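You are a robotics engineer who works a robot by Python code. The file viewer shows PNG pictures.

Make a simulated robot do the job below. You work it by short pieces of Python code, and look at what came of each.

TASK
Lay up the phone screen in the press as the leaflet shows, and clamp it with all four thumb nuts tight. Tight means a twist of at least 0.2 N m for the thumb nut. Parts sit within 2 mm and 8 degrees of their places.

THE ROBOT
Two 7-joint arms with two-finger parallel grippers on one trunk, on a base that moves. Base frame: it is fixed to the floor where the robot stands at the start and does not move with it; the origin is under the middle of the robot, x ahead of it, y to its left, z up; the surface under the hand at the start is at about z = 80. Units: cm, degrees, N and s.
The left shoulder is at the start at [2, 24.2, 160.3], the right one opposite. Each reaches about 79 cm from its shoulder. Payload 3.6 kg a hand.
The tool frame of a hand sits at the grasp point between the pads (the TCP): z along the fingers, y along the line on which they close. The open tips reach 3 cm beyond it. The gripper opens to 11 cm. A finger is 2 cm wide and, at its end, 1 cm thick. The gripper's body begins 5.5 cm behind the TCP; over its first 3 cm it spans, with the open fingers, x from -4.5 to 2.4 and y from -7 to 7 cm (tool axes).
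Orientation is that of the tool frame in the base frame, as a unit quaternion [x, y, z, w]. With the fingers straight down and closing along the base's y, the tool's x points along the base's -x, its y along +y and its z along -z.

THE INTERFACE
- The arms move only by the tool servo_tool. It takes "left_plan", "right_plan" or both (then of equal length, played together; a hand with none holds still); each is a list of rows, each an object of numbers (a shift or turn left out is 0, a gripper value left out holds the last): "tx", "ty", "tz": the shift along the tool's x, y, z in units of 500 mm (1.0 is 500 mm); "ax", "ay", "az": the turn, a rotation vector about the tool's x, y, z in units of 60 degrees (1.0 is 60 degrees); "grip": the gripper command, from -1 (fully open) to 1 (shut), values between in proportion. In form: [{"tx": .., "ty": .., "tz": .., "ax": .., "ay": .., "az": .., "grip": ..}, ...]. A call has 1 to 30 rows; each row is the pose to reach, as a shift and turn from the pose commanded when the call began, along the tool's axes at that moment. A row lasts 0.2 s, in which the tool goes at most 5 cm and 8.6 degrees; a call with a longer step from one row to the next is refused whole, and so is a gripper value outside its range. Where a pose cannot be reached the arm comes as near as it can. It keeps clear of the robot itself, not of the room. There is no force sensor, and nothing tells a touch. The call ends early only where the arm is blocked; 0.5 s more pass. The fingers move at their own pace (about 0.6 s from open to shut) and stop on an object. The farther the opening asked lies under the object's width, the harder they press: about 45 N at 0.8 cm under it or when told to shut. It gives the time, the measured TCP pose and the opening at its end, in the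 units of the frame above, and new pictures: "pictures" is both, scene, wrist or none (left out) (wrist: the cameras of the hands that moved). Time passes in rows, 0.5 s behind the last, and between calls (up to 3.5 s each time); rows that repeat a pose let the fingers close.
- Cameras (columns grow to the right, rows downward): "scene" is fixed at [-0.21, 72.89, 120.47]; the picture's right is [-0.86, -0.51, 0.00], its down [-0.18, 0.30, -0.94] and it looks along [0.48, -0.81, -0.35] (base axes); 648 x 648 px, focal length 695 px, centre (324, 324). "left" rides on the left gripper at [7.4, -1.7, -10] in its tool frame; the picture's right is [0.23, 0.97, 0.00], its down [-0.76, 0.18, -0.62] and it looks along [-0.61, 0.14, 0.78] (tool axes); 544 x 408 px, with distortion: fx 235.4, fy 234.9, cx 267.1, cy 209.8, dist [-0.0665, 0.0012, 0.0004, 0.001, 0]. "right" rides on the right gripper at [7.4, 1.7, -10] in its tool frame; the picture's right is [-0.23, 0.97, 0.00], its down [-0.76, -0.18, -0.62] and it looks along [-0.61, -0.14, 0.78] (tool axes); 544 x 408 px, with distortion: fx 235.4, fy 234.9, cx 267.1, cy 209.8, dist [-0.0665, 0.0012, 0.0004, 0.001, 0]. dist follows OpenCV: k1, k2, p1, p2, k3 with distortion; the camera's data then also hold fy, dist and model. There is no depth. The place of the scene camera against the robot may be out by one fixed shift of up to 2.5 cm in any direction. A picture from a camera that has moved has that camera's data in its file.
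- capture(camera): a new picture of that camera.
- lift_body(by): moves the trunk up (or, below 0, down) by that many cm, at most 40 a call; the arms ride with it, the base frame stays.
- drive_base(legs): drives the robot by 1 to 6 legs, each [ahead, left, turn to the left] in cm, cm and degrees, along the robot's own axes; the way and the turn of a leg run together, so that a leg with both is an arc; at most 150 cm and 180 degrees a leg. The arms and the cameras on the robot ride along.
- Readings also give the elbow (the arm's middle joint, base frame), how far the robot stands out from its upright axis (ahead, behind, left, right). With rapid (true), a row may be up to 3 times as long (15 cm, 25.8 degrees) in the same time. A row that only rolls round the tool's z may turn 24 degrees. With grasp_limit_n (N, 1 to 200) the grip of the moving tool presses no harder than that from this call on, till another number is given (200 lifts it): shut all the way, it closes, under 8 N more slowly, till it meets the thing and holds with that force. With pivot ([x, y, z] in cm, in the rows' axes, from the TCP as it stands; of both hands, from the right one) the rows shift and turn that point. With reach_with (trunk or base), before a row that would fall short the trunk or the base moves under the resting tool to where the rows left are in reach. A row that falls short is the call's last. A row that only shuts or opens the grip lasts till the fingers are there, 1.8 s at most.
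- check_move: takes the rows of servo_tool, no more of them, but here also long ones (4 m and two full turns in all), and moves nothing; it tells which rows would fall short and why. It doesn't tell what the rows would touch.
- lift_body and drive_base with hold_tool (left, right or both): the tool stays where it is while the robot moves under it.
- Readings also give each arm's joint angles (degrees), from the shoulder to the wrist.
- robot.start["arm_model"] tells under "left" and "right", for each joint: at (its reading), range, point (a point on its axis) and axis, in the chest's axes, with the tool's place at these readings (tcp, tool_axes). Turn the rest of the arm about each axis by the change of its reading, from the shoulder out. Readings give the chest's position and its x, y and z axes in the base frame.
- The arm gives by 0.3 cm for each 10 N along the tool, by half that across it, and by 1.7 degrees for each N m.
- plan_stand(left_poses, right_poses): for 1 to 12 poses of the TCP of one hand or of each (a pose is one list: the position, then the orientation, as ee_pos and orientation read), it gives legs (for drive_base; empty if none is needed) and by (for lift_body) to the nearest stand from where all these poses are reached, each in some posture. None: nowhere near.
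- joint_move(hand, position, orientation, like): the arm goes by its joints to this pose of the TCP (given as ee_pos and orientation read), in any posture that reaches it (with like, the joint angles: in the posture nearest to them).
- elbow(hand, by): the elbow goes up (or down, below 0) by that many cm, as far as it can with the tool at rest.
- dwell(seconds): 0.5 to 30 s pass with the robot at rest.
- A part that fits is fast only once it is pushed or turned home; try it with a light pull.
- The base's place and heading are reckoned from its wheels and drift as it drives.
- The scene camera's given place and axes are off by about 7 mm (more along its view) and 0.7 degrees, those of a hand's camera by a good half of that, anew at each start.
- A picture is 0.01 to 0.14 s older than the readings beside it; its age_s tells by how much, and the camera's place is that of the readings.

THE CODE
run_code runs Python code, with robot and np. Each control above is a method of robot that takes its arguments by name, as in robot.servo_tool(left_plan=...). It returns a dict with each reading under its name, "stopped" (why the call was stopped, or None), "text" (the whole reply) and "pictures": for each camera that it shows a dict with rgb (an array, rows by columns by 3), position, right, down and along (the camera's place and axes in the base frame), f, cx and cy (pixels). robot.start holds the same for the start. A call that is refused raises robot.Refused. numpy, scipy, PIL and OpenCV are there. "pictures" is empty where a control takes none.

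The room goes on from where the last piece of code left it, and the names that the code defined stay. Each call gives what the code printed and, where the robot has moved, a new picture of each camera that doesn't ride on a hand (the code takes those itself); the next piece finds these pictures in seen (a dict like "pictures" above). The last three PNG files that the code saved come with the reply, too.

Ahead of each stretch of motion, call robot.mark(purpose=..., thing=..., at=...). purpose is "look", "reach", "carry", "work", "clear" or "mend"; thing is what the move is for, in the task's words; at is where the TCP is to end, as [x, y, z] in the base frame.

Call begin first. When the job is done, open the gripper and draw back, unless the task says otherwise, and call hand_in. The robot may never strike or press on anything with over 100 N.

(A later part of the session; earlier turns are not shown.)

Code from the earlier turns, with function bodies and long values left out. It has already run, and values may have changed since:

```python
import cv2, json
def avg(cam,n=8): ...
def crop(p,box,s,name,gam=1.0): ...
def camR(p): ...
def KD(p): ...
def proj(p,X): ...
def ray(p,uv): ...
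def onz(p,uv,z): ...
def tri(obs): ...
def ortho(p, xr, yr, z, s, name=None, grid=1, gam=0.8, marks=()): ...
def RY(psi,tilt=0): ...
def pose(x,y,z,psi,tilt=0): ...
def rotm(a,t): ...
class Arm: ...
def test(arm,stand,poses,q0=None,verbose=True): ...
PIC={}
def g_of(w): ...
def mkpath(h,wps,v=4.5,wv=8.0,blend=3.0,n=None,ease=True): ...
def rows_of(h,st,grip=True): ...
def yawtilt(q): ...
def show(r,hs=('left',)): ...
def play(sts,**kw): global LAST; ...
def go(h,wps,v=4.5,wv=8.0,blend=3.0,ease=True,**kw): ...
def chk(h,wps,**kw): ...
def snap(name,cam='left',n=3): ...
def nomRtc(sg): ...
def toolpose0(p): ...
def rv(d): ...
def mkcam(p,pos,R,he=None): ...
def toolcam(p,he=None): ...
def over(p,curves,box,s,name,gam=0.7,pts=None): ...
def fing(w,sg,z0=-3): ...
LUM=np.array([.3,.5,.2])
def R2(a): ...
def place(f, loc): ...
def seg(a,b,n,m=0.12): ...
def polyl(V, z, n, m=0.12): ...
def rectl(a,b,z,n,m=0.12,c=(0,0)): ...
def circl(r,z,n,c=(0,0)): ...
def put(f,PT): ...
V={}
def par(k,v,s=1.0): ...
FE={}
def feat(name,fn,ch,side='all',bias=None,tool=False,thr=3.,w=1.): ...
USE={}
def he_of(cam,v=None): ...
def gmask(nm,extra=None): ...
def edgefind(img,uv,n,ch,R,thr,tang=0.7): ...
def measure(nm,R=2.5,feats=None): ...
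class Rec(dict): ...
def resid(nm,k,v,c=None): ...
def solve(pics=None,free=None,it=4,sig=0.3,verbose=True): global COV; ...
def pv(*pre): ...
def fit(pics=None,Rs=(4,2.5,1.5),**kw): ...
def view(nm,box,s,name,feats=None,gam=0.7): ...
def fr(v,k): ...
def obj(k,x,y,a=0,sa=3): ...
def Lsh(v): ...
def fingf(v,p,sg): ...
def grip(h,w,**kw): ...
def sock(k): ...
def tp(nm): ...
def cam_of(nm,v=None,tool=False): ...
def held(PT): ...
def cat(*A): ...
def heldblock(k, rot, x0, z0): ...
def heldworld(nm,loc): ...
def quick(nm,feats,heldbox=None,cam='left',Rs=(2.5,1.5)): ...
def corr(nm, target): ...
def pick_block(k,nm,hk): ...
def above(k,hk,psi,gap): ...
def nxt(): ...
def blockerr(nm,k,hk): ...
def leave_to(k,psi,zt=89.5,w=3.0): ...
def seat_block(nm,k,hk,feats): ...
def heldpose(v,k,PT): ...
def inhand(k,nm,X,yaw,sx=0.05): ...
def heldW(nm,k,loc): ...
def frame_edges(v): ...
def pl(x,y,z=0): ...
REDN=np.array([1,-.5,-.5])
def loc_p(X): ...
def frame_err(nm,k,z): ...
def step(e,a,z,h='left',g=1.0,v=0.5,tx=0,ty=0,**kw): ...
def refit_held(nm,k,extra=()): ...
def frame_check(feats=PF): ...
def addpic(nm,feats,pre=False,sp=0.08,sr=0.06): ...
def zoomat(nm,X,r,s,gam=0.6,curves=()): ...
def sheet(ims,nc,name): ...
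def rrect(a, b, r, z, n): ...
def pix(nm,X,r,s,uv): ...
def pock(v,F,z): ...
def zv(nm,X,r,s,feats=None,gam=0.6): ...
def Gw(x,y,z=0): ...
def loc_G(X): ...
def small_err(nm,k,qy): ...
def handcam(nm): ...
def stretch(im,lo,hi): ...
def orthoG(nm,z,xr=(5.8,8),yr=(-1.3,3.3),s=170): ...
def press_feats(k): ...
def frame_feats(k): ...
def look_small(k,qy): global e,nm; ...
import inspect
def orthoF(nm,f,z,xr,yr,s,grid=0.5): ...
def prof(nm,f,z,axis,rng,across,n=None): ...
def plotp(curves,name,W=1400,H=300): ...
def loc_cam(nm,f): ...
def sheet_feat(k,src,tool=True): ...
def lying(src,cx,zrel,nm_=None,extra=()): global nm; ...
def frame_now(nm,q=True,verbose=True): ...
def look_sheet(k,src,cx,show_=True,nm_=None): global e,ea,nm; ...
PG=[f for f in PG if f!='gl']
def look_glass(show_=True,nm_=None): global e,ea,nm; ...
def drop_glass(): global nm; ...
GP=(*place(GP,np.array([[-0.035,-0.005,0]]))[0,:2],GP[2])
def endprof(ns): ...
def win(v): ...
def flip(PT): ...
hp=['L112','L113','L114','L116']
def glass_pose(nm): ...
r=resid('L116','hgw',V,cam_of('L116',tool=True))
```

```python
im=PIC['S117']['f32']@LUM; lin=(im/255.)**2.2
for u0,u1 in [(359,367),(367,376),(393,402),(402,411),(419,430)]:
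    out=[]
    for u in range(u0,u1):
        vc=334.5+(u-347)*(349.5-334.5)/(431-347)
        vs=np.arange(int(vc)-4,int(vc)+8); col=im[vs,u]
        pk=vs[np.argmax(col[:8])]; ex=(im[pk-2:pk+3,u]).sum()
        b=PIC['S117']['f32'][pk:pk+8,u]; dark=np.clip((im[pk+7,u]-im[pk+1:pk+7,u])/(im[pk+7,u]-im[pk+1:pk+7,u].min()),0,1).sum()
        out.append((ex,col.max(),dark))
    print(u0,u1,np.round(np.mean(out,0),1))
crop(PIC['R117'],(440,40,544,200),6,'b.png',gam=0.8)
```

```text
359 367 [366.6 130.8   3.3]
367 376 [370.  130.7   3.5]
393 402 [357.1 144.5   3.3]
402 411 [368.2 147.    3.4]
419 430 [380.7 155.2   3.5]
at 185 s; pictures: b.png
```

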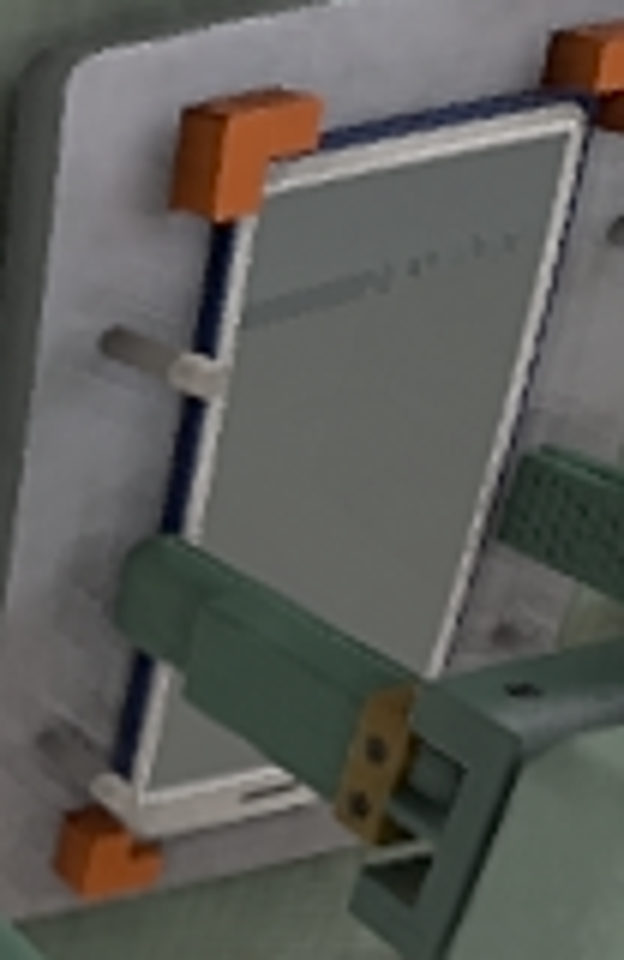

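```python
img=PIC['S117']['f32'].astype(np.float32); L_=img@LUM.astype(np.float32)
cur=[]
for u0,u1 in [(347,352),(359,376),(393,411),(419,430)]:
    us=np.arange(u0,u1); s=np.arange(-5,8,0.1)
    U,S=np.meshgrid(us,s); Vv=335.0+(U-347)*(349.6-335.0)/(431-347)+S
    cur.append((f'{u0}-{u1}',s,cv2.remap(L_,U.astype(np.float32),Vv.astype(np.float32),cv2.INTER_CUBIC).mean(1)))
for lab,s,y in cur:
    i=np.argmax(y[:70]); j=i+np.argmin(y[i:i+45]); g=np.gradient(y); k=j+np.argmax(g[j:j+35]); k2=i+np.argmin(g[i:j]); k0=np.argmax(g[:i])
    print(lab,'up edge',round(s[k0],2),'white peak',round(s[i],2),'white/blue',round(s[k2],2),'blue/base',round(s[k],2),' peak-to-base',round(s[k]-s[i],2))
cur=[(a,s/10,y) for a,s,y in cur]; plotp([cur],'a.png',H=500)
```

```text
347-352 up edge -4.0 white peak -3.4 white/blue -1.6 blue/base 2.1  peak-to-base 5.5
359-376 up edge -2.9 white peak -2.2 white/blue -1.2 blue/base 2.4  peak-to-base 4.6
393-411 up edge -2.1 white peak -1.5 white/blue -0.7 blue/base 3.1  peak-to-base 4.6
419-430 up edge -1.5 white peak -0.9 white/blue -0.2 blue/base 3.7  peak-to-base 4.6
at 185 s; pictures: a.png
```

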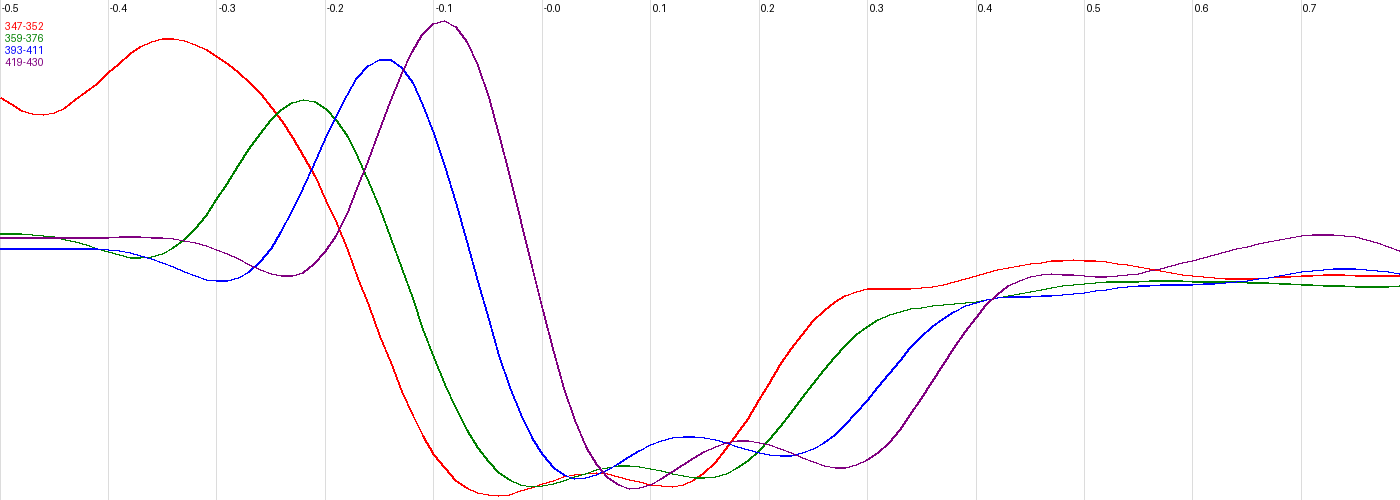

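```python
robot.mark(purpose="work", thing="glass", at=[41.65,-15.85,85.1])
d=R2(V['pa'])@np.array([-0.25,0.0])
go('left',[dict(dp=[0,0,0.55],v=0.6,blend=0.1),dict(dp=[0,0,0.05],w=4.0,blend=0.05),dict(dp=[0,0,0.0],w=4.0,v=0.5,blend=0.05),dict(p=[41.91,-15.85,85.10],v=0.35,blend=0.02),dict(dp=[d[0],d[1],0],v=0.15)])
nm=nxt(); quick(nm,PG+['kfl2','kfr'],Rs=(4,2,1.5))
def win(v): 
    a=v['gww']/2; y=v['gwy']
    return cat(seg([v['gwx'],y-a,0],[v['gwx'],y+a,0],24,.06),seg([v['gwx'],y+a,0],[2,y+a,0],30,.02),seg([2,y-a,0],[v['gwx'],y-a,0],30,.02))
glass_pose('L117'); glass_pose(nm)
sheet([stretch(orthoF(n,GP,V['Gz'],(6.0,8.0),(-4.2,4.2),150,grid=0.5),0,200) for n in ['L117',nm]],1,'b.png')
endprof(['L115','L117',nm])
```

```text
left t 187.3 cmd [ 41.66 -15.86  85.1 ] -176.3 err [-0.11  0.05  0.02] yaw -176.56 lean [0. 0.] w 5.31 q [57.2, 4.6, -67.6, 93.0, 97.3, -133.9, -53.1] elb [31.36, 10.48, 98.56] chest [5.5, -13.26, 118.37] 
{'L118': (145, 0.18)}
L118 pos [ 41.679 -15.794  85.155] yaw -176.61 lean [ 0.01 -0.12] true-cmd [0.02 0.07 0.05]
{'L117': (292, 0.15)}
L117 lies at [ 0.069 -0.032 -0.006] yaw -0.08 roll,pitch -0.04 -0.25 far/near z 0.025 -0.038 sd [0.008, 0.014, 0.053, 0.911, 0.598, 0.174]
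{'L118': (229, 0.14)}
L118 lies at [-0.053  0.019 -0.04 ] yaw -0.17 roll,pitch 0.06 0.04 far/near z -0.045 -0.035 sd [0.008, 0.014, 0.053, 0.926, 0.593, 0.17]
at 187 s; pictures: scene, b.png, a.png
```

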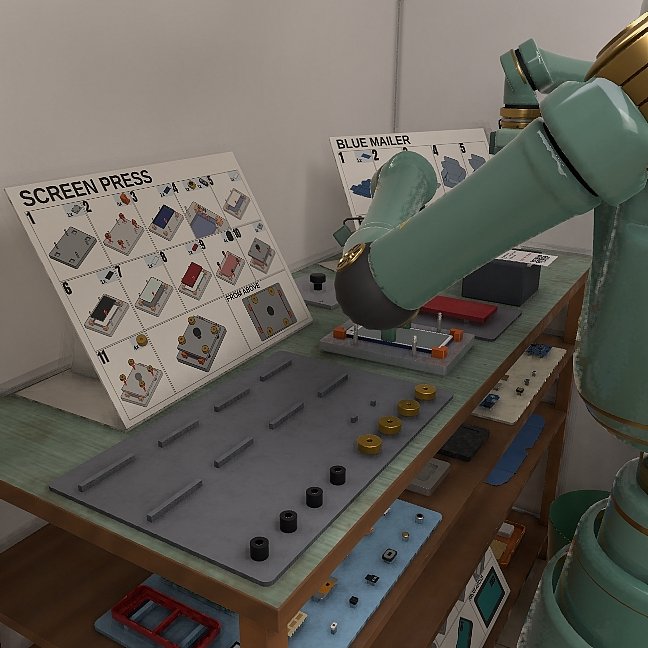

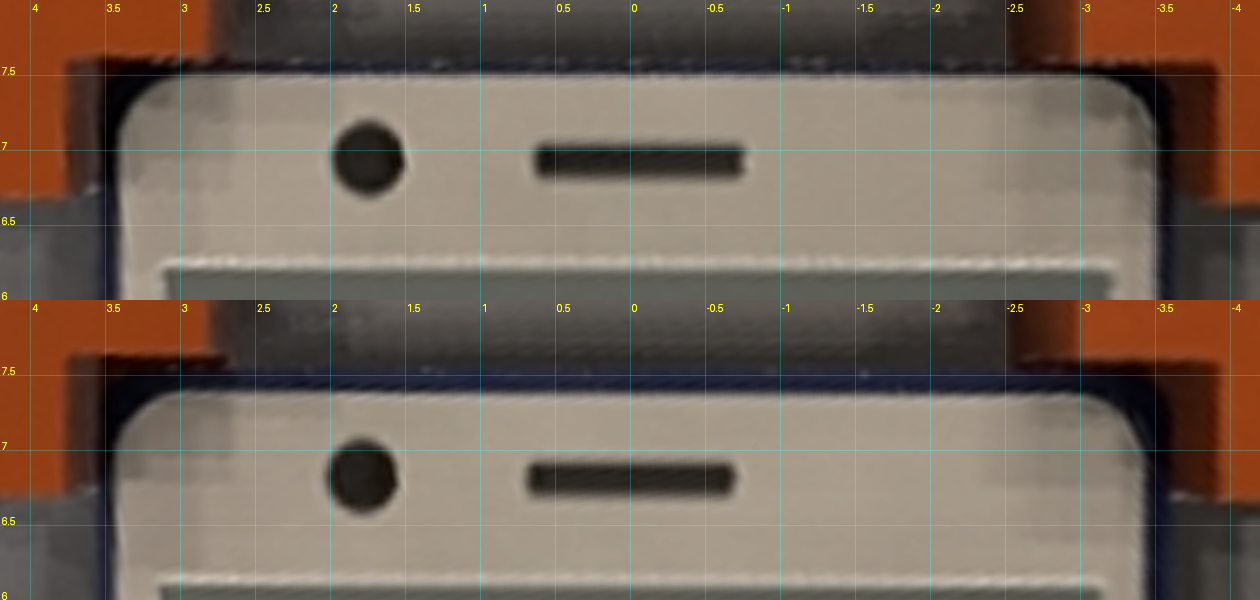

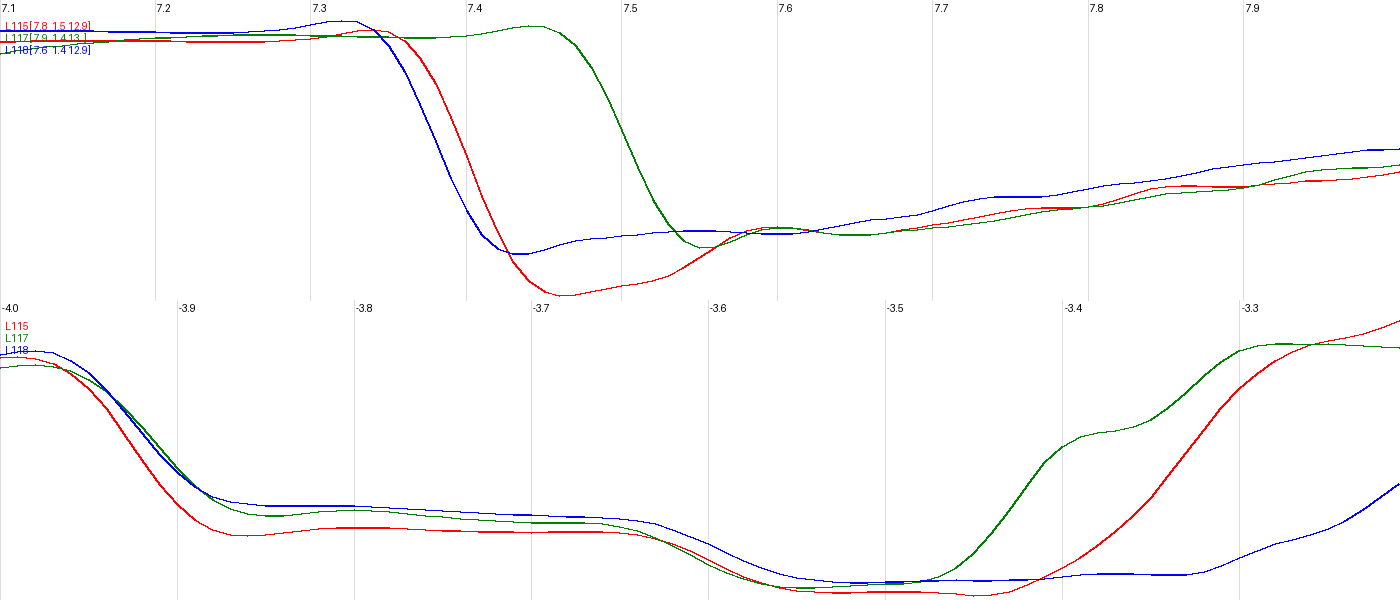

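```python
wl=[dict(dp=[0,0,1.0],v=1.5,blend=0.5,w=5.0),dict(p=[41.2,-14.5,89.6],w=4.0,blend=2.5),dict(p=[31.5,17.0,89.6],psi=-90,w=3.0,blend=3),dict(p=[V['s0x'],V['s0y'],88.0],blend=1.2),dict(p=[V['s0x'],V['s0y'],85.8],v=2.0)]
wr=[dict(p=[39.9,-33.35,91.0],w=8.4,blend=4),dict(p=[39.9,-33.35,86.0],v=2.0)]
sl=mkpath('left',wl); sr=mkpath('right',wr,n=len(sl)); print(len(sl))
print(robot.check_move(left_plan=rows_of('left',sl),right_plan=rows_of('right',sr))['text'])
robot.mark(purpose="reach", thing="red pad", at=[39.9,-33.35,84.4])
play({'left':sl,'right':sr})
RN=[200]
def nxr(): RN[0]+=1; return 'R%d'%RN[0]
nr=nxr(); quick(nr,['pt','ptn','Pt','Pb'],cam='right',Rs=(8,5,3,1.5))
view(nr,(0,0,544,408),2,'a.png')
nm=nxt(); quick(nm,[f's{i}t' for i in range(4)]+[f's{i}b' for i in range(4)]+[f'n{i}t' for i in range(4)]+['pt','ptn'],Rs=(5,3,1.5))
view(nm,(0,0,544,408),2,'b.png')
```

```text
15
every row is in reach
left t 191.2 cmd [30.73 20.39 85.8 ] -90.0 err [ 0.06 -0.02 -0.17] yaw -90.0 lean [-0.08 -0.08] w 2.94 q [39.4, 81.2, -58.7, 134.6, 91.7, -91.0, -8.9] elb [12.47, 41.28, 112.89] chest [5.51, -13.23, 118.36] 
right t 191.2 cmd [ 39.9  -33.35  86.  ] 0.0 err [ 0.09  0.05 -0.06] yaw -0.11 lean [-0.   -0.11] w 8.48 q [63.6, 48.3, -74.6, 119.4, 100.6, -111.1, 103.8] elb [26.6, -58.68, 105.85] chest [5.51, -13.23, 118.36] 
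{'R201': (89, 0.29)}
R201 pos [ 39.979 -33.237  85.85 ] yaw -0.04 lean [ 0.03 -0.3 ] true-cmd [ 0.08  0.11 -0.15]
{'L119': (76, 0.37)}
L119 pos [30.884 20.408 85.607] yaw -90.05 lean [ 0.07 -0.21] true-cmd [ 0.15  0.01 -0.19]
at 191 s; pictures: scene, a.png, b.png
```

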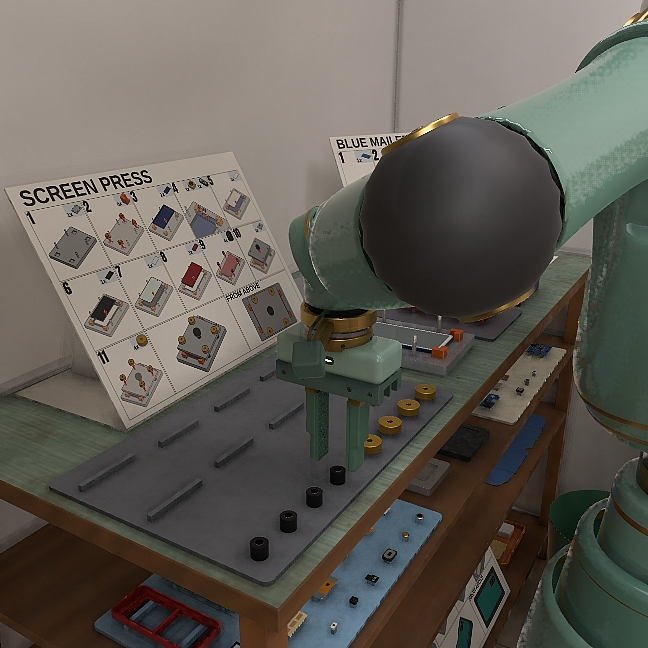

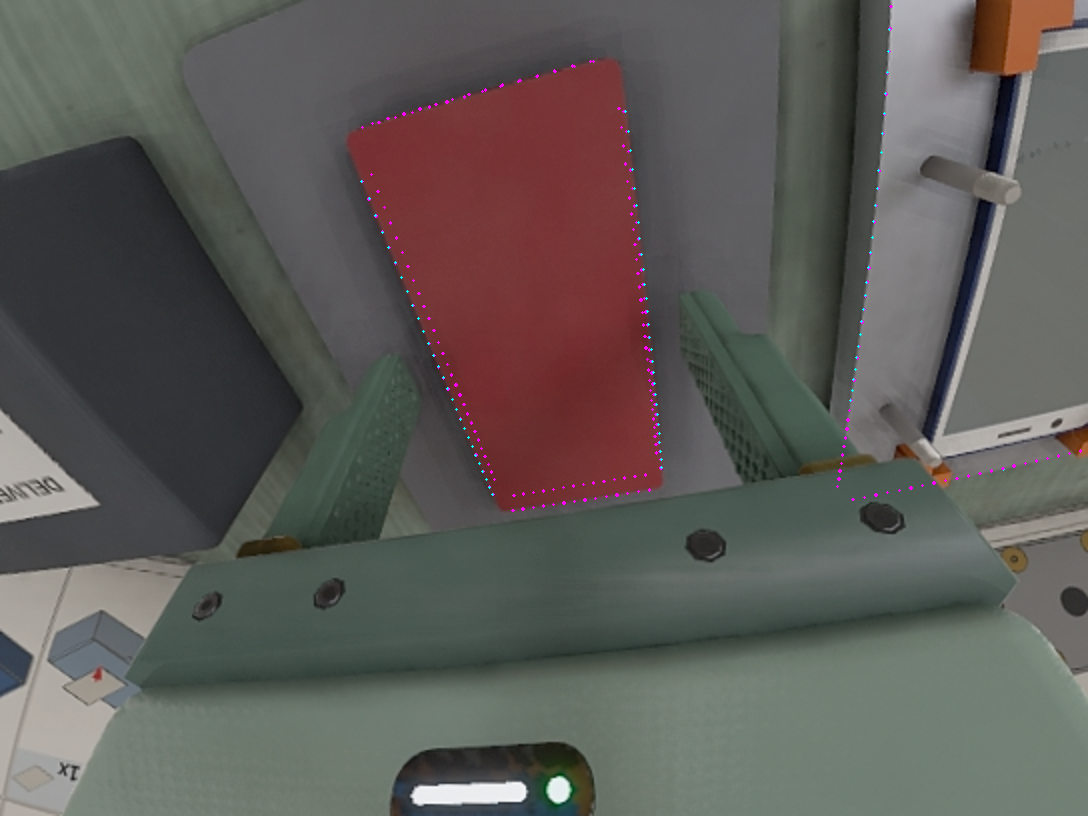

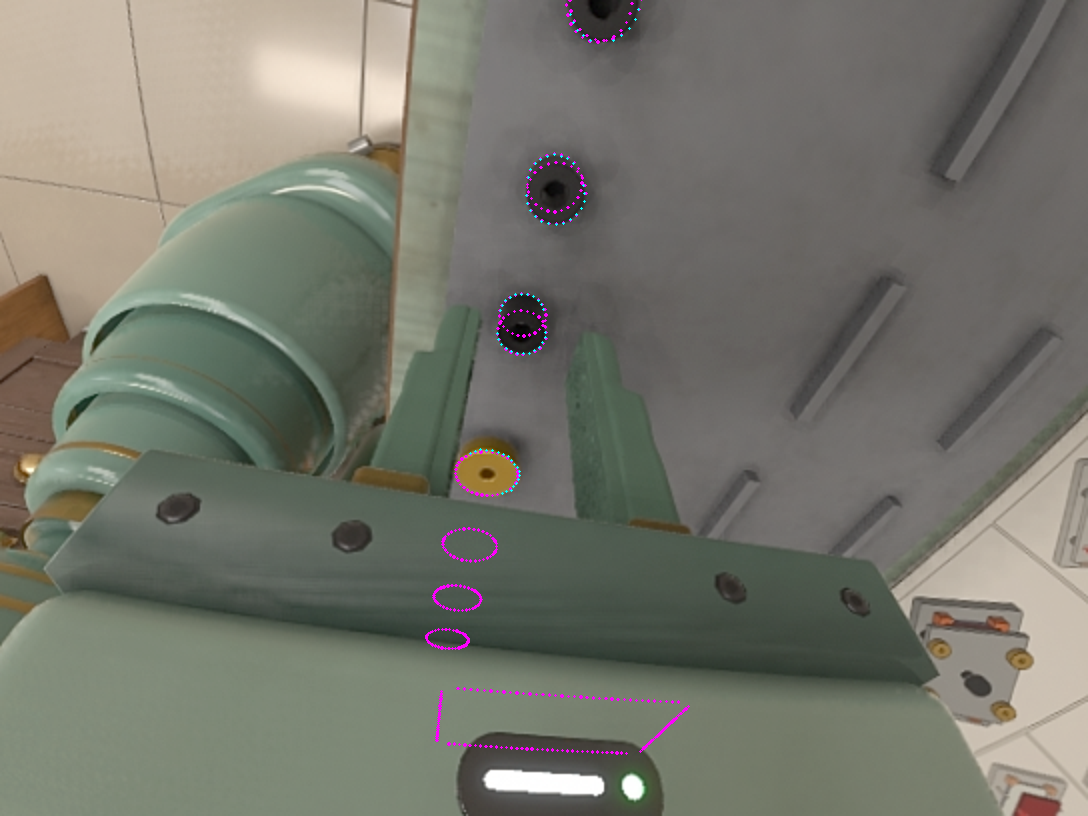

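```python
go('right',[dict(dp=[0,-0.10,-1.42],w=7.9)],v=1.0)
feat('Pa_',lambda v,p: put(fr(v,'P'),seg([-v['Pl']/2,v['Pw']/2-.4,v['Pz']-0.1],[-v['Pl']/2,-v['Pw']/2+.4,v['Pz']-0.1],14,.02)),REDN,'all','b_P',thr=3)
nr=nxr(); t=quick(nr,['pt','ptn','Pt','Pb','Pa_'],cam='right',Rs=(5,3,1.5))
if 84.2<t[0][2]<84.65 and abs(t[0][1]-V['Py'])<0.25:
    grip('right',0.0,grasp_limit_n=14)
    for s,v_,sg in zip('xyzrpa',[V['Px']-t[0][0],0,V['Pz']-t[0][2],0,0.0,0],[0.08,0.05,0.05,0.2,0.4,0.3]): par('hP'+s,v_,sg)
    feat('hP',lambda v,p: heldpose(v,'hP',rectl(v['Pl'],v['Pw'],0,[14,28,14,28],.08)),REDN,'all','b_P',tool=True,thr=3)
    nr=nxr(); snap(nr,'right'); addpic(nr,['hP']); print({s:round(float(V['hP'+s]),3) for s in 'xyzrpa'}); fit([nr],Rs=(3,2,1.3),free=lambda u:u in ['hP'+s for s in 'xyzrpa'])
    print({s:round(float(V['hP'+s]),3) for s in 'xyzrpa'}); view(nr,(140,0,420,280),4,'a.png')
```

```text
right t 191.9 cmd [ 39.9  -33.45  84.58] 0.0 err [ 0.09 -0.07 -0.05] yaw -0.11 lean [-0.   -0.11] w 7.89 q [61.8, 48.1, -74.6, 118.0, 98.1, -109.4, 101.8] elb [26.19, -58.88, 104.98] chest [5.51, -13.24, 118.36] 
{'R202': (91, 0.25)}
R202 pos [ 40.062 -33.448  84.51 ] yaw -0.01 lean [ 0.04 -0.13] true-cmd [ 0.16  0.   -0.07]
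right t 192.9 cmd [ 39.9  -33.45  84.58] 0.0 err [ 0.1  -0.09 -0.09] yaw -0.11 lean [-0.11 -0.11] w 7.14 q [61.8, 48.1, -74.6, 117.8, 98.1, -109.3, 101.7] elb [26.19, -58.88, 104.98] chest [5.49, -13.24, 118.36] 
{'x': 0.462, 'y': 0.0, 'z': -2.561, 'r': 0.0, 'p': 0.0, 'a': 0.0}
{'R203': (70, 0.13)}
{'x': 0.46, 'y': 0.004, 'z': -2.466, 'r': -0.042, 'p': 0.015, 'a': -0.009}
at 193 s; pictures: scene, a.png
```

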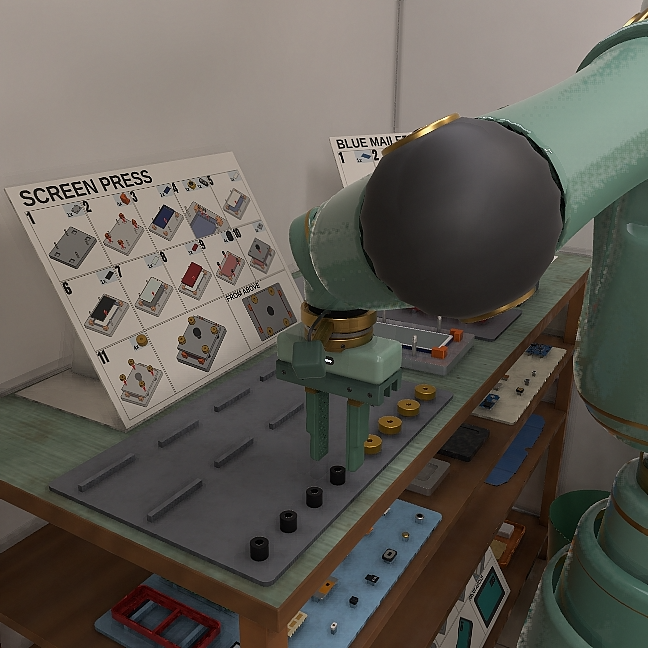

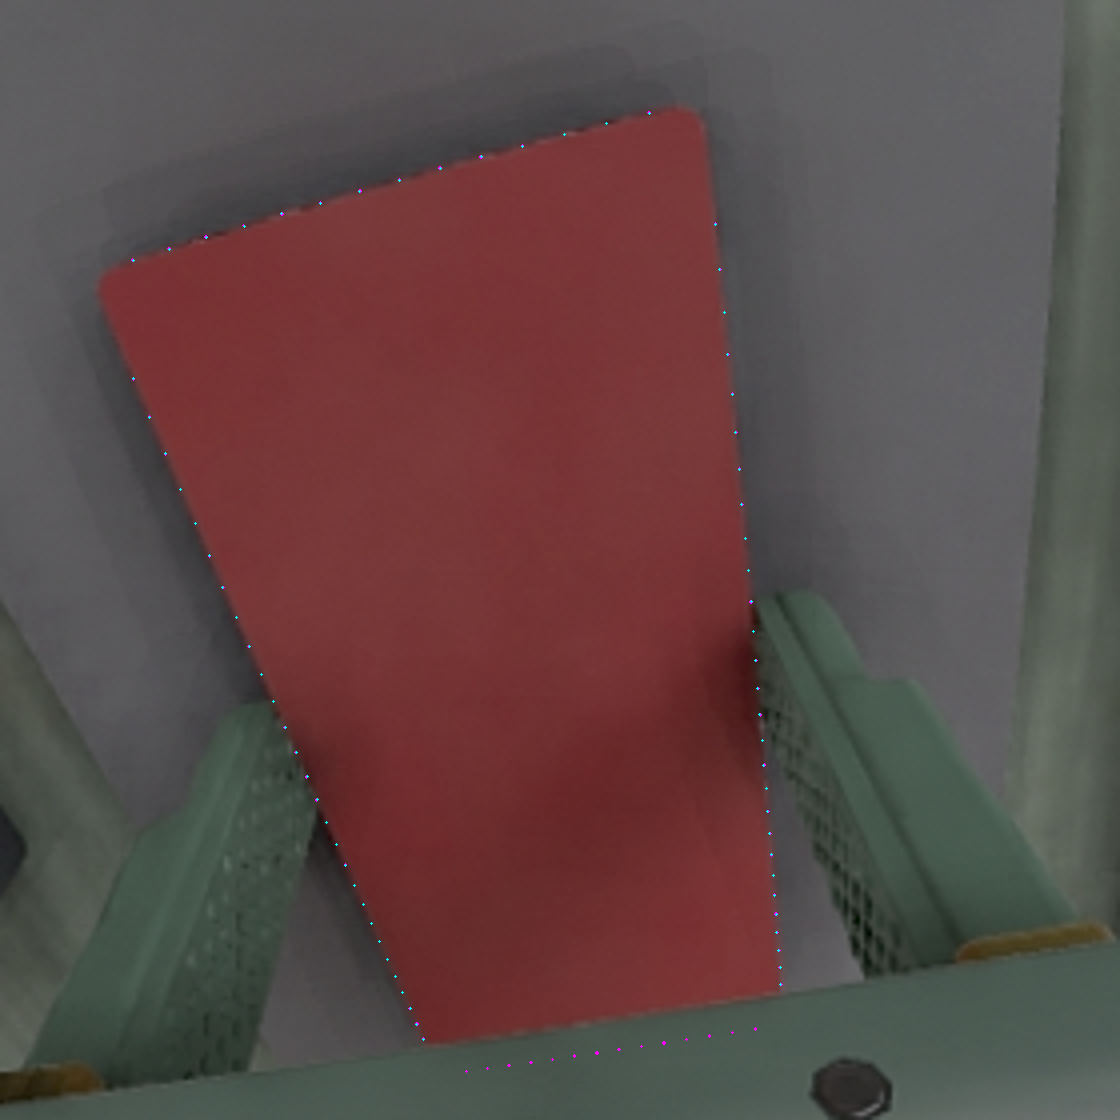

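```python
par('hPl',15.16,0); par('hPw',7.16,0)
for s,v_,sg in zip('xyzrpa',[0.47,0,-2.56,0,0.0,0],[0.05,0.05,0.04,0.2,0.4,0.3]): par('hP'+s,v_,sg)
feat('hP',lambda v,p: heldpose(v,'hP',rectl(v['hPl'],v['hPw'],0,[14,28,14,28],.08)),REDN,'all','b_P',tool=True,thr=3)
fit([nr],Rs=(2,1.3),free=lambda u:u in ['hP'+s for s in 'xyzrpa']); print({s:round(float(V['hP'+s]),3) for s in 'xyzrpa'})
T=pl(0.055-V['hPx'],0.01)
robot.mark(purpose="carry", thing="red pad", at=[T[0],T[1],85.5])
T=T+[-0.1,-0.03,0]
go('right',[dict(dp=[0,0,1.2],v=1.5,blend=0.6),dict(p=[40.0,-32.0,90.2],blend=2.5),dict(p=[T[0],T[1]-2.0,90.2],psi=V['pa'],blend=1.8),dict(p=[T[0],T[1],88.6],v=2.0,blend=1),dict(p=[T[0],T[1],87.2],v=1.5,blend=0.3),dict(p=[T[0],T[1],86.6],v=0.6)])
PADBOX=[((-8.0,7.05),(-3.55,3.55),(2.5,3.45))]
nr=nxr(); quick(nr,['pt','ptn'],heldbox=PADBOX,cam='right',Rs=(5,3,1.5))
USE[nr]+=['hP']; fit([nr],Rs=(2,1.3),free=lambda u:u in ['hP'+s for s in 'xyzrpa']); print({s:round(float(V['hP'+s]),3) for s in 'xyzrpa'})
view(nr,(100,0,460,290),3.2,'a.png',feats=USE[nr]+['knl','knr'])
```

```text
{'R203': (70, 0.1)}
{'x': 0.493, 'y': -0.008, 'z': -2.551, 'r': -0.009, 'p': -0.031, 'a': -0.005}
right t 195.2 cmd [ 40.79 -15.82  86.6 ] 3.4 err [ 0.13 -0.02 -0.03] yaw 3.32 lean [-0.23 -0.01] w 7.13 q [71.4, 17.5, -82.3, 103.5, 103.7, -116.7, 118.8] elb [34.9, -44.02, 104.15] chest [5.43, -13.2, 118.31] 
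{'R204': (48, 0.09)}
R204 pos [ 40.79  -15.788  86.528] yaw 3.46 lean [-0.11 -0.08] true-cmd [ 0.    0.03 -0.07]
{'R204': (109, 0.11)}
{'x': 0.499, 'y': -0.009, 'z': -2.567, 'r': 0.002, 'p': -0.02, 'a': 0.015}
at 195 s; pictures: scene, a.png
```

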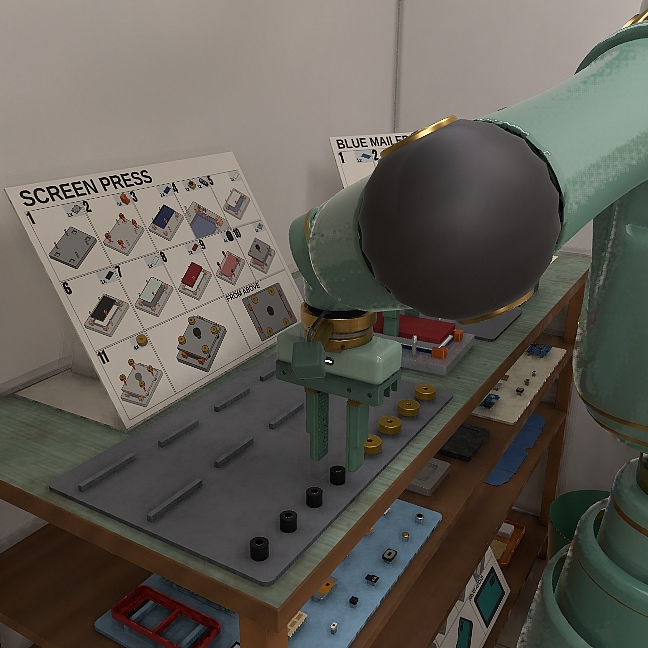

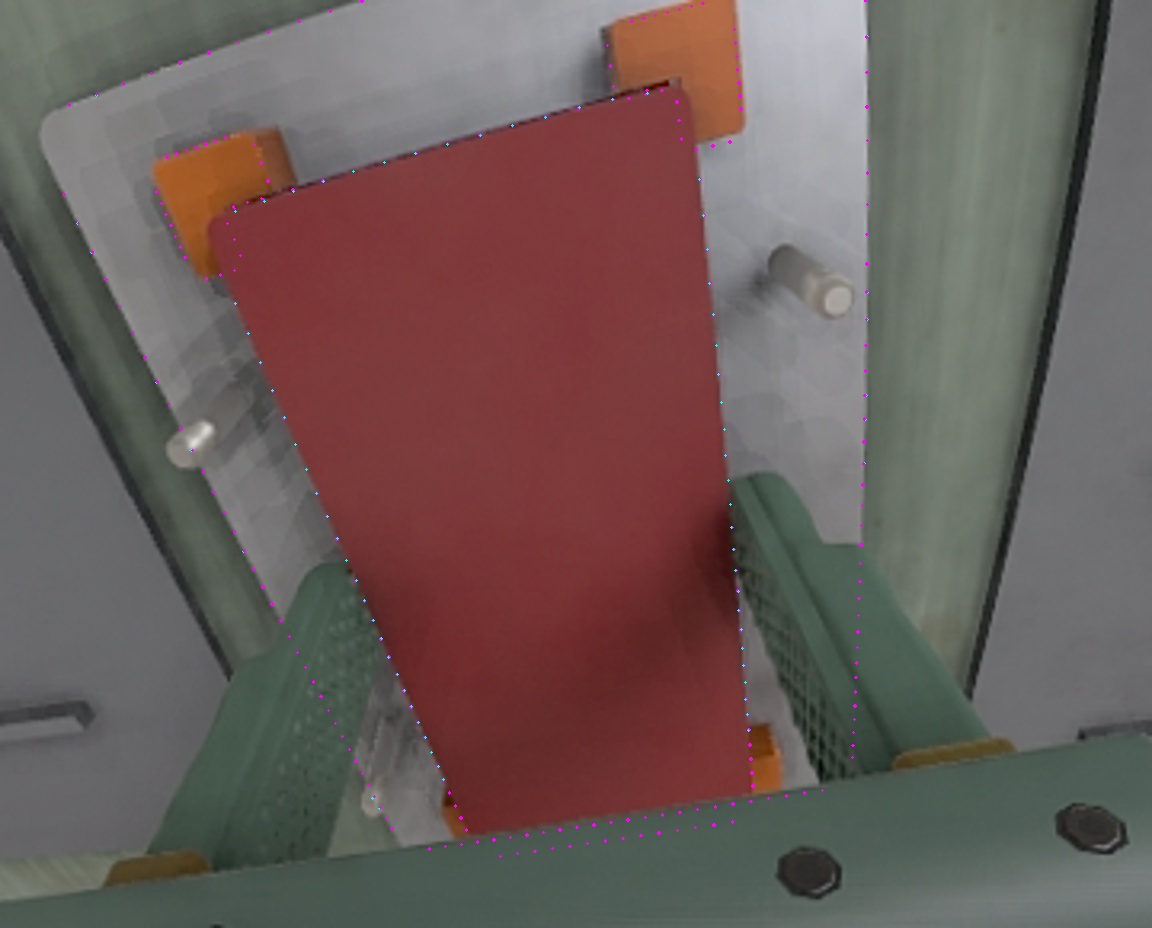

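```python
USE[nr]+=['knl','knr']; fit([nr],Rs=(3,2,1.3),free=lambda u:u[:3] in('knl','knr') and len(u)==4)
for k in ['knl','knr','kfl2','kfr']: print(k,loc_p([V[k+'x'],V[k+'y'],V['kz']]).round(3),round((V[k+'a']-V['pa']+45)%90-45,2),[round(float(COV.get(k+s,0)),3) for s in 'xya'])
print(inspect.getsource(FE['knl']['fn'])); 
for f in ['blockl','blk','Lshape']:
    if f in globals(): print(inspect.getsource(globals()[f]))
def pad_err(nr):
    c=loc_p(heldW(nr,'hP',[[0,0,-0.9],[-7.6,0,-0.9],[7.6,0,-0.9]])); d=c[2]-c[1]; a=np.degrees(np.arctan2(d[1],d[0]))
    print(nr,'pad bottom centre',c[0].round(3),'yaw',round(a,2),'near/far z',c[1:,2].round(2)); return c[0],a
pad_err(nr)
print({k:round(float(V[k]),3) for k in V if k.startswith('bl')})
```

```text
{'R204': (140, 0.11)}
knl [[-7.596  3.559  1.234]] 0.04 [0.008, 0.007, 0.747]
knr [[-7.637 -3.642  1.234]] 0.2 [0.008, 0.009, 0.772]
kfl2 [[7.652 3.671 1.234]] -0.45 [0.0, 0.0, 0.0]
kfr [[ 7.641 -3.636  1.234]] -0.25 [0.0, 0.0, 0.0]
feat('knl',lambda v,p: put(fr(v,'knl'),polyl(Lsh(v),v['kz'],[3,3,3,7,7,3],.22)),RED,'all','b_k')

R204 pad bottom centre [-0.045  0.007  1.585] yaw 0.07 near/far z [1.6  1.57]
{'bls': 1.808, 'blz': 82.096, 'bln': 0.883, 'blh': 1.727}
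at 195 s; pictures: none, as the robot has not moved
```

```python
def look_pad(show_=False):
    global nr,pe_,pa_
    nr=nxr(); quick(nr,['pt','ptn','knl','knr'],heldbox=PADBOX,cam='right',Rs=(4,2,1.3))
    USE[nr]+=['hP']; fit([nr],Rs=(2,1.3),free=lambda u:u in ['hP'+s for s in 'xyzrpa']); print({s:round(float(V['hP'+s]),3) for s in 'xyzrpa'})
    pe_,pa_=pad_err(nr)
    if show_: view(nr,(100,0,460,290),3.2,'a.png')
go('right',[dict(dp=[0.07,-0.005,-0.25],blend=0.1),dict(dp=[0,0,-0.3])],v=0.3)
look_pad()
```

```text
right t 196.0 cmd [ 40.86 -15.83  86.05] 3.4 err [ 0.11 -0.   -0.13] yaw 3.32 lean [-0.23 -0.01] w 7.13 q [69.6, 17.2, -81.3, 102.7, 102.4, -117.4, 118.2] elb [34.09, -44.02, 103.7] chest [5.45, -13.14, 118.33] 
{'R205': (71, 0.13)}
R205 pos [ 40.874 -15.745  85.921] yaw 3.31 lean [-0.1 -0.1] true-cmd [ 0.01  0.08 -0.13]
{'R205': (136, 0.12)}
{'x': 0.495, 'y': -0.009, 'z': -2.566, 'r': 0.001, 'p': -0.023, 'a': 0.012}
R205 pad bottom centre [0.038 0.044 0.979] yaw -0.08 near/far z [0.99 0.97]
at 196 s; pictures: scene
```

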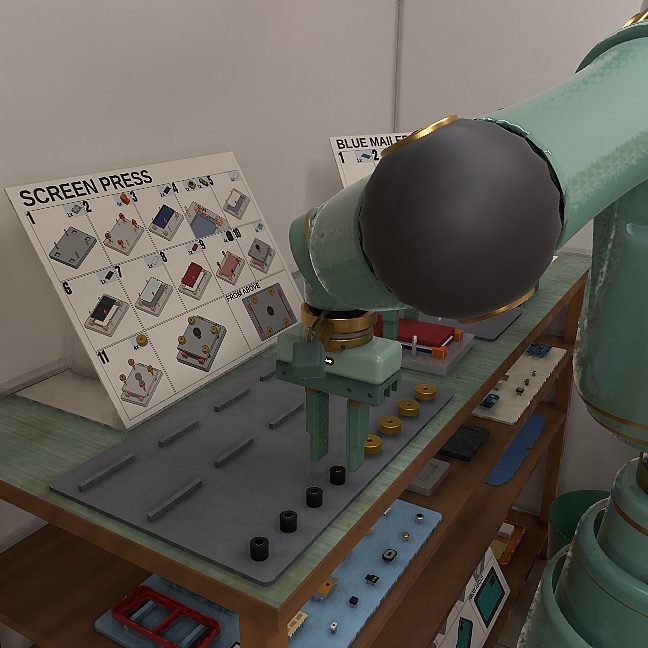

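```python
go('right',[dict(dp=[-0.01,-0.03,-0.46])],v=0.3)
look_pad(True)
```

```text
right t 196.9 cmd [ 40.85 -15.86  85.59] 3.4 err [0.03 0.04 0.  ] yaw 3.32 lean [-0.11 -0.  ] w 7.13 q [69.2, 17.1, -81.4, 102.4, 101.7, -117.0, 117.7] elb [33.89, -43.7, 103.38] chest [5.44, -13.16, 118.33] 
{'R206': (71, 0.16)}
R206 pos [ 40.872 -15.715  85.581] yaw 3.4 lean [-0.05 -0.13] true-cmd [ 0.02  0.14 -0.01]
{'R206': (139, 0.14)}
{'x': 0.496, 'y': -0.01, 'z': -2.563, 'r': -0.001, 'p': -0.185, 'a': -0.01}
R206 pad bottom centre [0.044 0.071 0.643] yaw -0.02 near/far z [0.63 0.66]
at 197 s; pictures: scene, a.png
```

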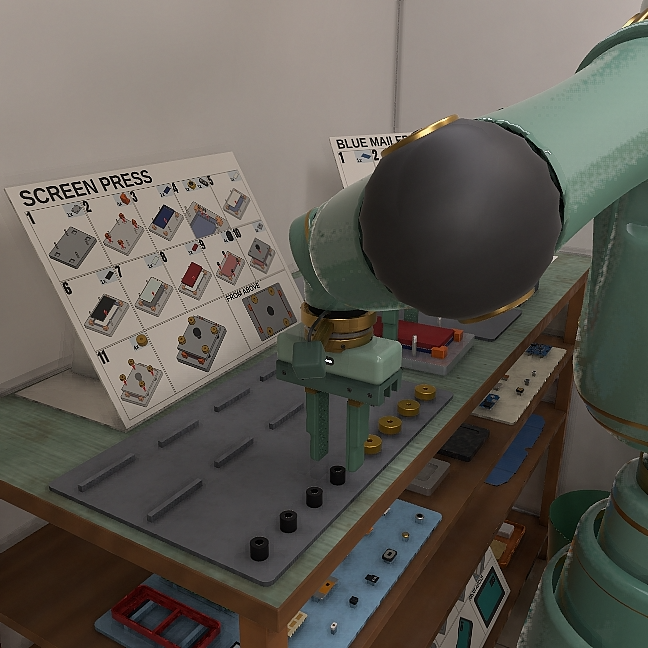

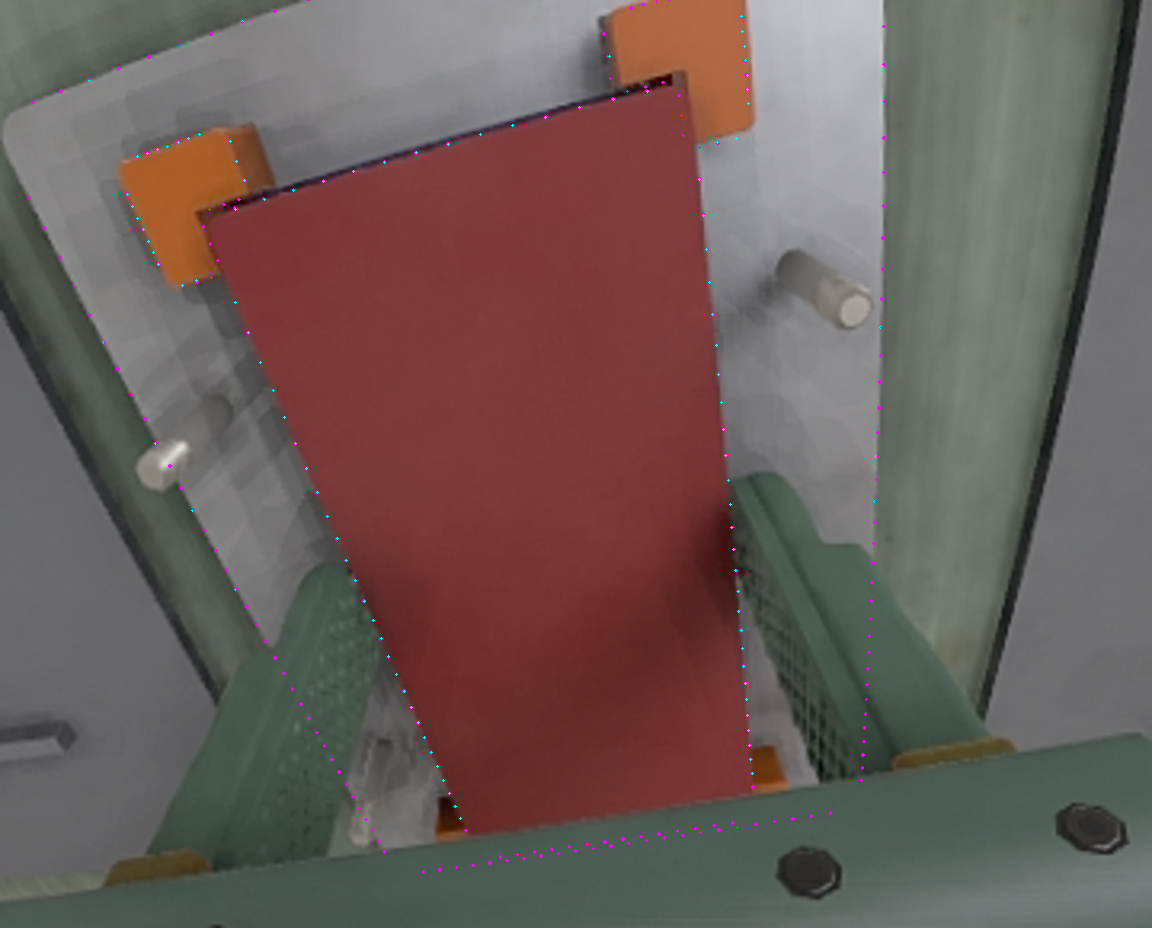

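```python
USE['L119']=['s0t','s1t','s2t','s0b','s1b','s2b']; fit(['L119'],Rs=(2,1.3),free=lambda u:u.startswith('L119_')); t=tp('L119'); print(t)
robot.mark(purpose="clear", thing="red pad", at=[40.85,-15.86,90])
grip('right',7.9)
nr=nxr(); quick(nr,['pt','ptn','knl','knr'],cam='right',Rs=(4,2,1.3))
d=np.array([V['s0x'],V['s0y'],84.3])-t[0]; print(d)
wr=[dict(dp=[0,0,1.2],v=1.5,blend=0.5),dict(p=[41.2,-16.3,90.3],blend=2.5),dict(p=[60.0,-29.5,95.0],psi=-4,w=6.0,blend=4),dict(p=[64.0,-31.3,93.0],v=3)]
sr=mkpath('right',wr); sl=mkpath('left',[dict(dp=d*[0.8,0.8,1],w=2.5)],n=len(sr))
print(robot.check_move(left_plan=rows_of('left',sl),right_plan=rows_of('right',sr))['text'])
view(nr,(100,0,460,290),3.2,'a.png')
```

```text
{'L119': (57, 0.36)}
(array([30.88530458, 20.40671225, 85.60048091]), np.float64(-90.05210978490442), array([ 0.07322155, -0.2061696 ]))
right t 197.5 cmd [ 40.85 -15.86  85.59] 3.4 err [ 0.08  0.06 -0.05] yaw 3.32 lean [-0.11 -0.  ] w 7.83 q [69.1, 17.1, -81.4, 102.3, 101.6, -117.0, 117.6] elb [33.89, -43.7, 103.38] chest [5.45, -13.15, 118.33] 
{'R207': (82, 0.21)}
R207 pos [ 40.936 -15.689  85.531] yaw 3.38 lean [-0.05 -0.15] true-cmd [ 0.09  0.17 -0.06]
[-0.15179474 -0.01356823 -1.30048091]
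every row is in reach
at 198 s; pictures: scene, a.png
```

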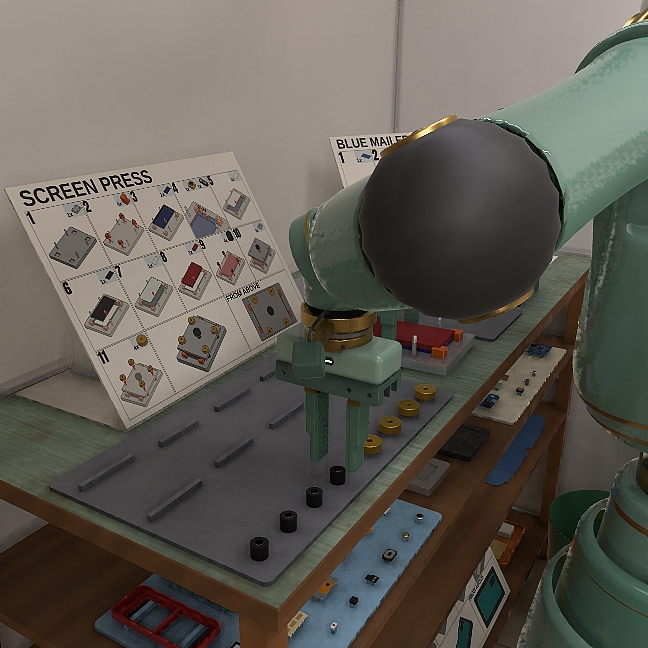

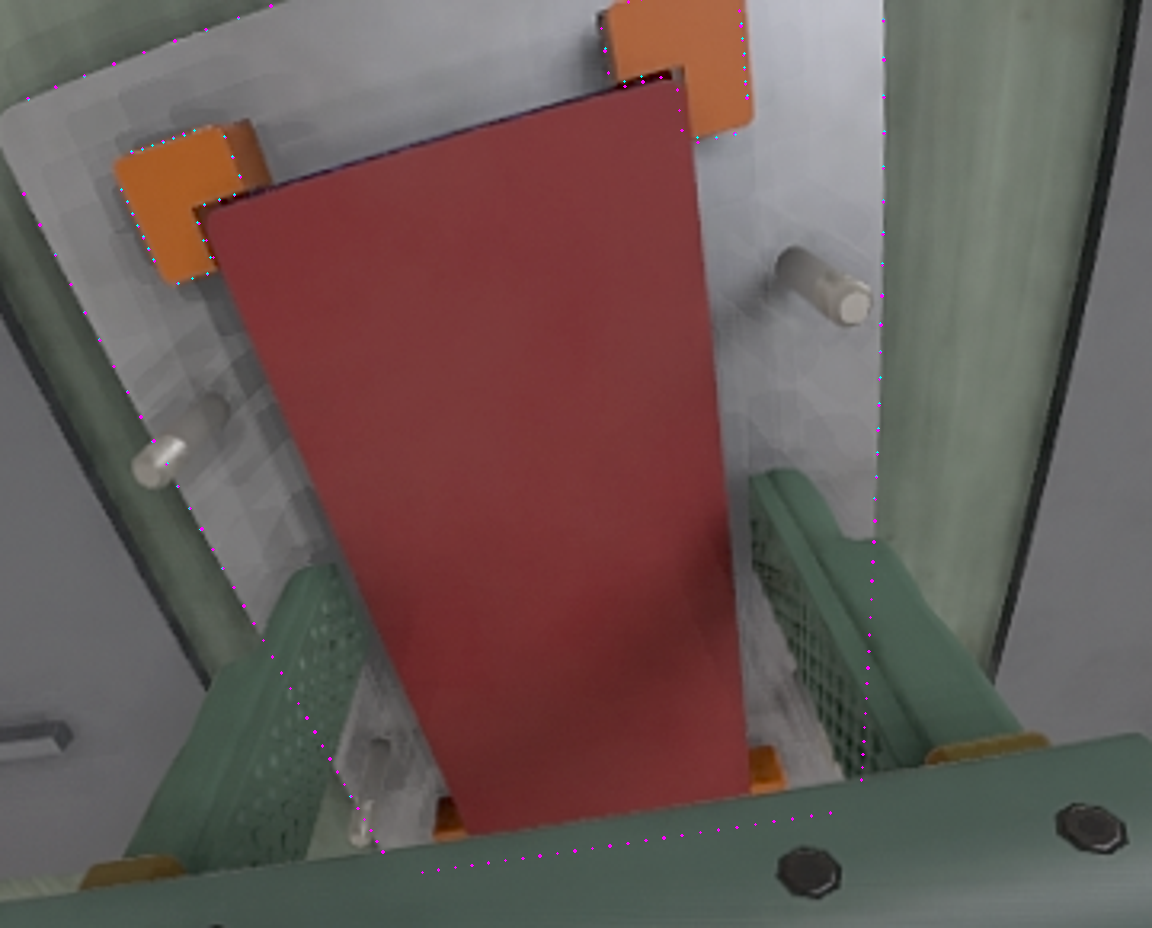

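```python
robot.mark(purpose="reach", thing="spacer", at=[V['s0x'],V['s0y'],84.3])
play({'left':sl,'right':sr})
nr=nxr(); snap(nr,'right'); addpic(nr,['pt','ptn']); crop(PIC[nr],(0,0,544,408),2,'a.png',gam=0.8)
nm=nxt(); t=quick(nm,['s0t','s1t','s2t','s0b','s1b','s2b'],Rs=(4,2,1.3)); view(nm,(180,40,360,240),5,'b.png')
```

```text
left t 200.5 cmd [30.61 20.38 84.5 ] -90.0 err [-0.07  0.16 -0.14] yaw -90.16 lean [-0.24 -0.08] w 2.62 q [37.9, 80.6, -59.5, 133.7, 89.2, -89.4, -9.5] elb [12.44, 41.45, 112.27] chest [5.47, -13.16, 118.31] 
right t 200.5 cmd [ 64.  -31.3  93. ] -4.0 err [-0.08  0.06 -0.06] yaw -4.01 lean [0.   0.11] w 6.05 q [82.8, 14.8, -65.1, 48.3, 103.3, -115.9, 71.6] elb [37.35, -42.87, 110.99] chest [5.47, -13.16, 118.31] 
{'L120': (56, 0.17)}
L120 pos [30.641 20.487 84.465] yaw -90.17 lean [-0.12 -0.25] true-cmd [ 0.03  0.1  -0.03]
at 200 s; pictures: scene, a.png, b.png
```

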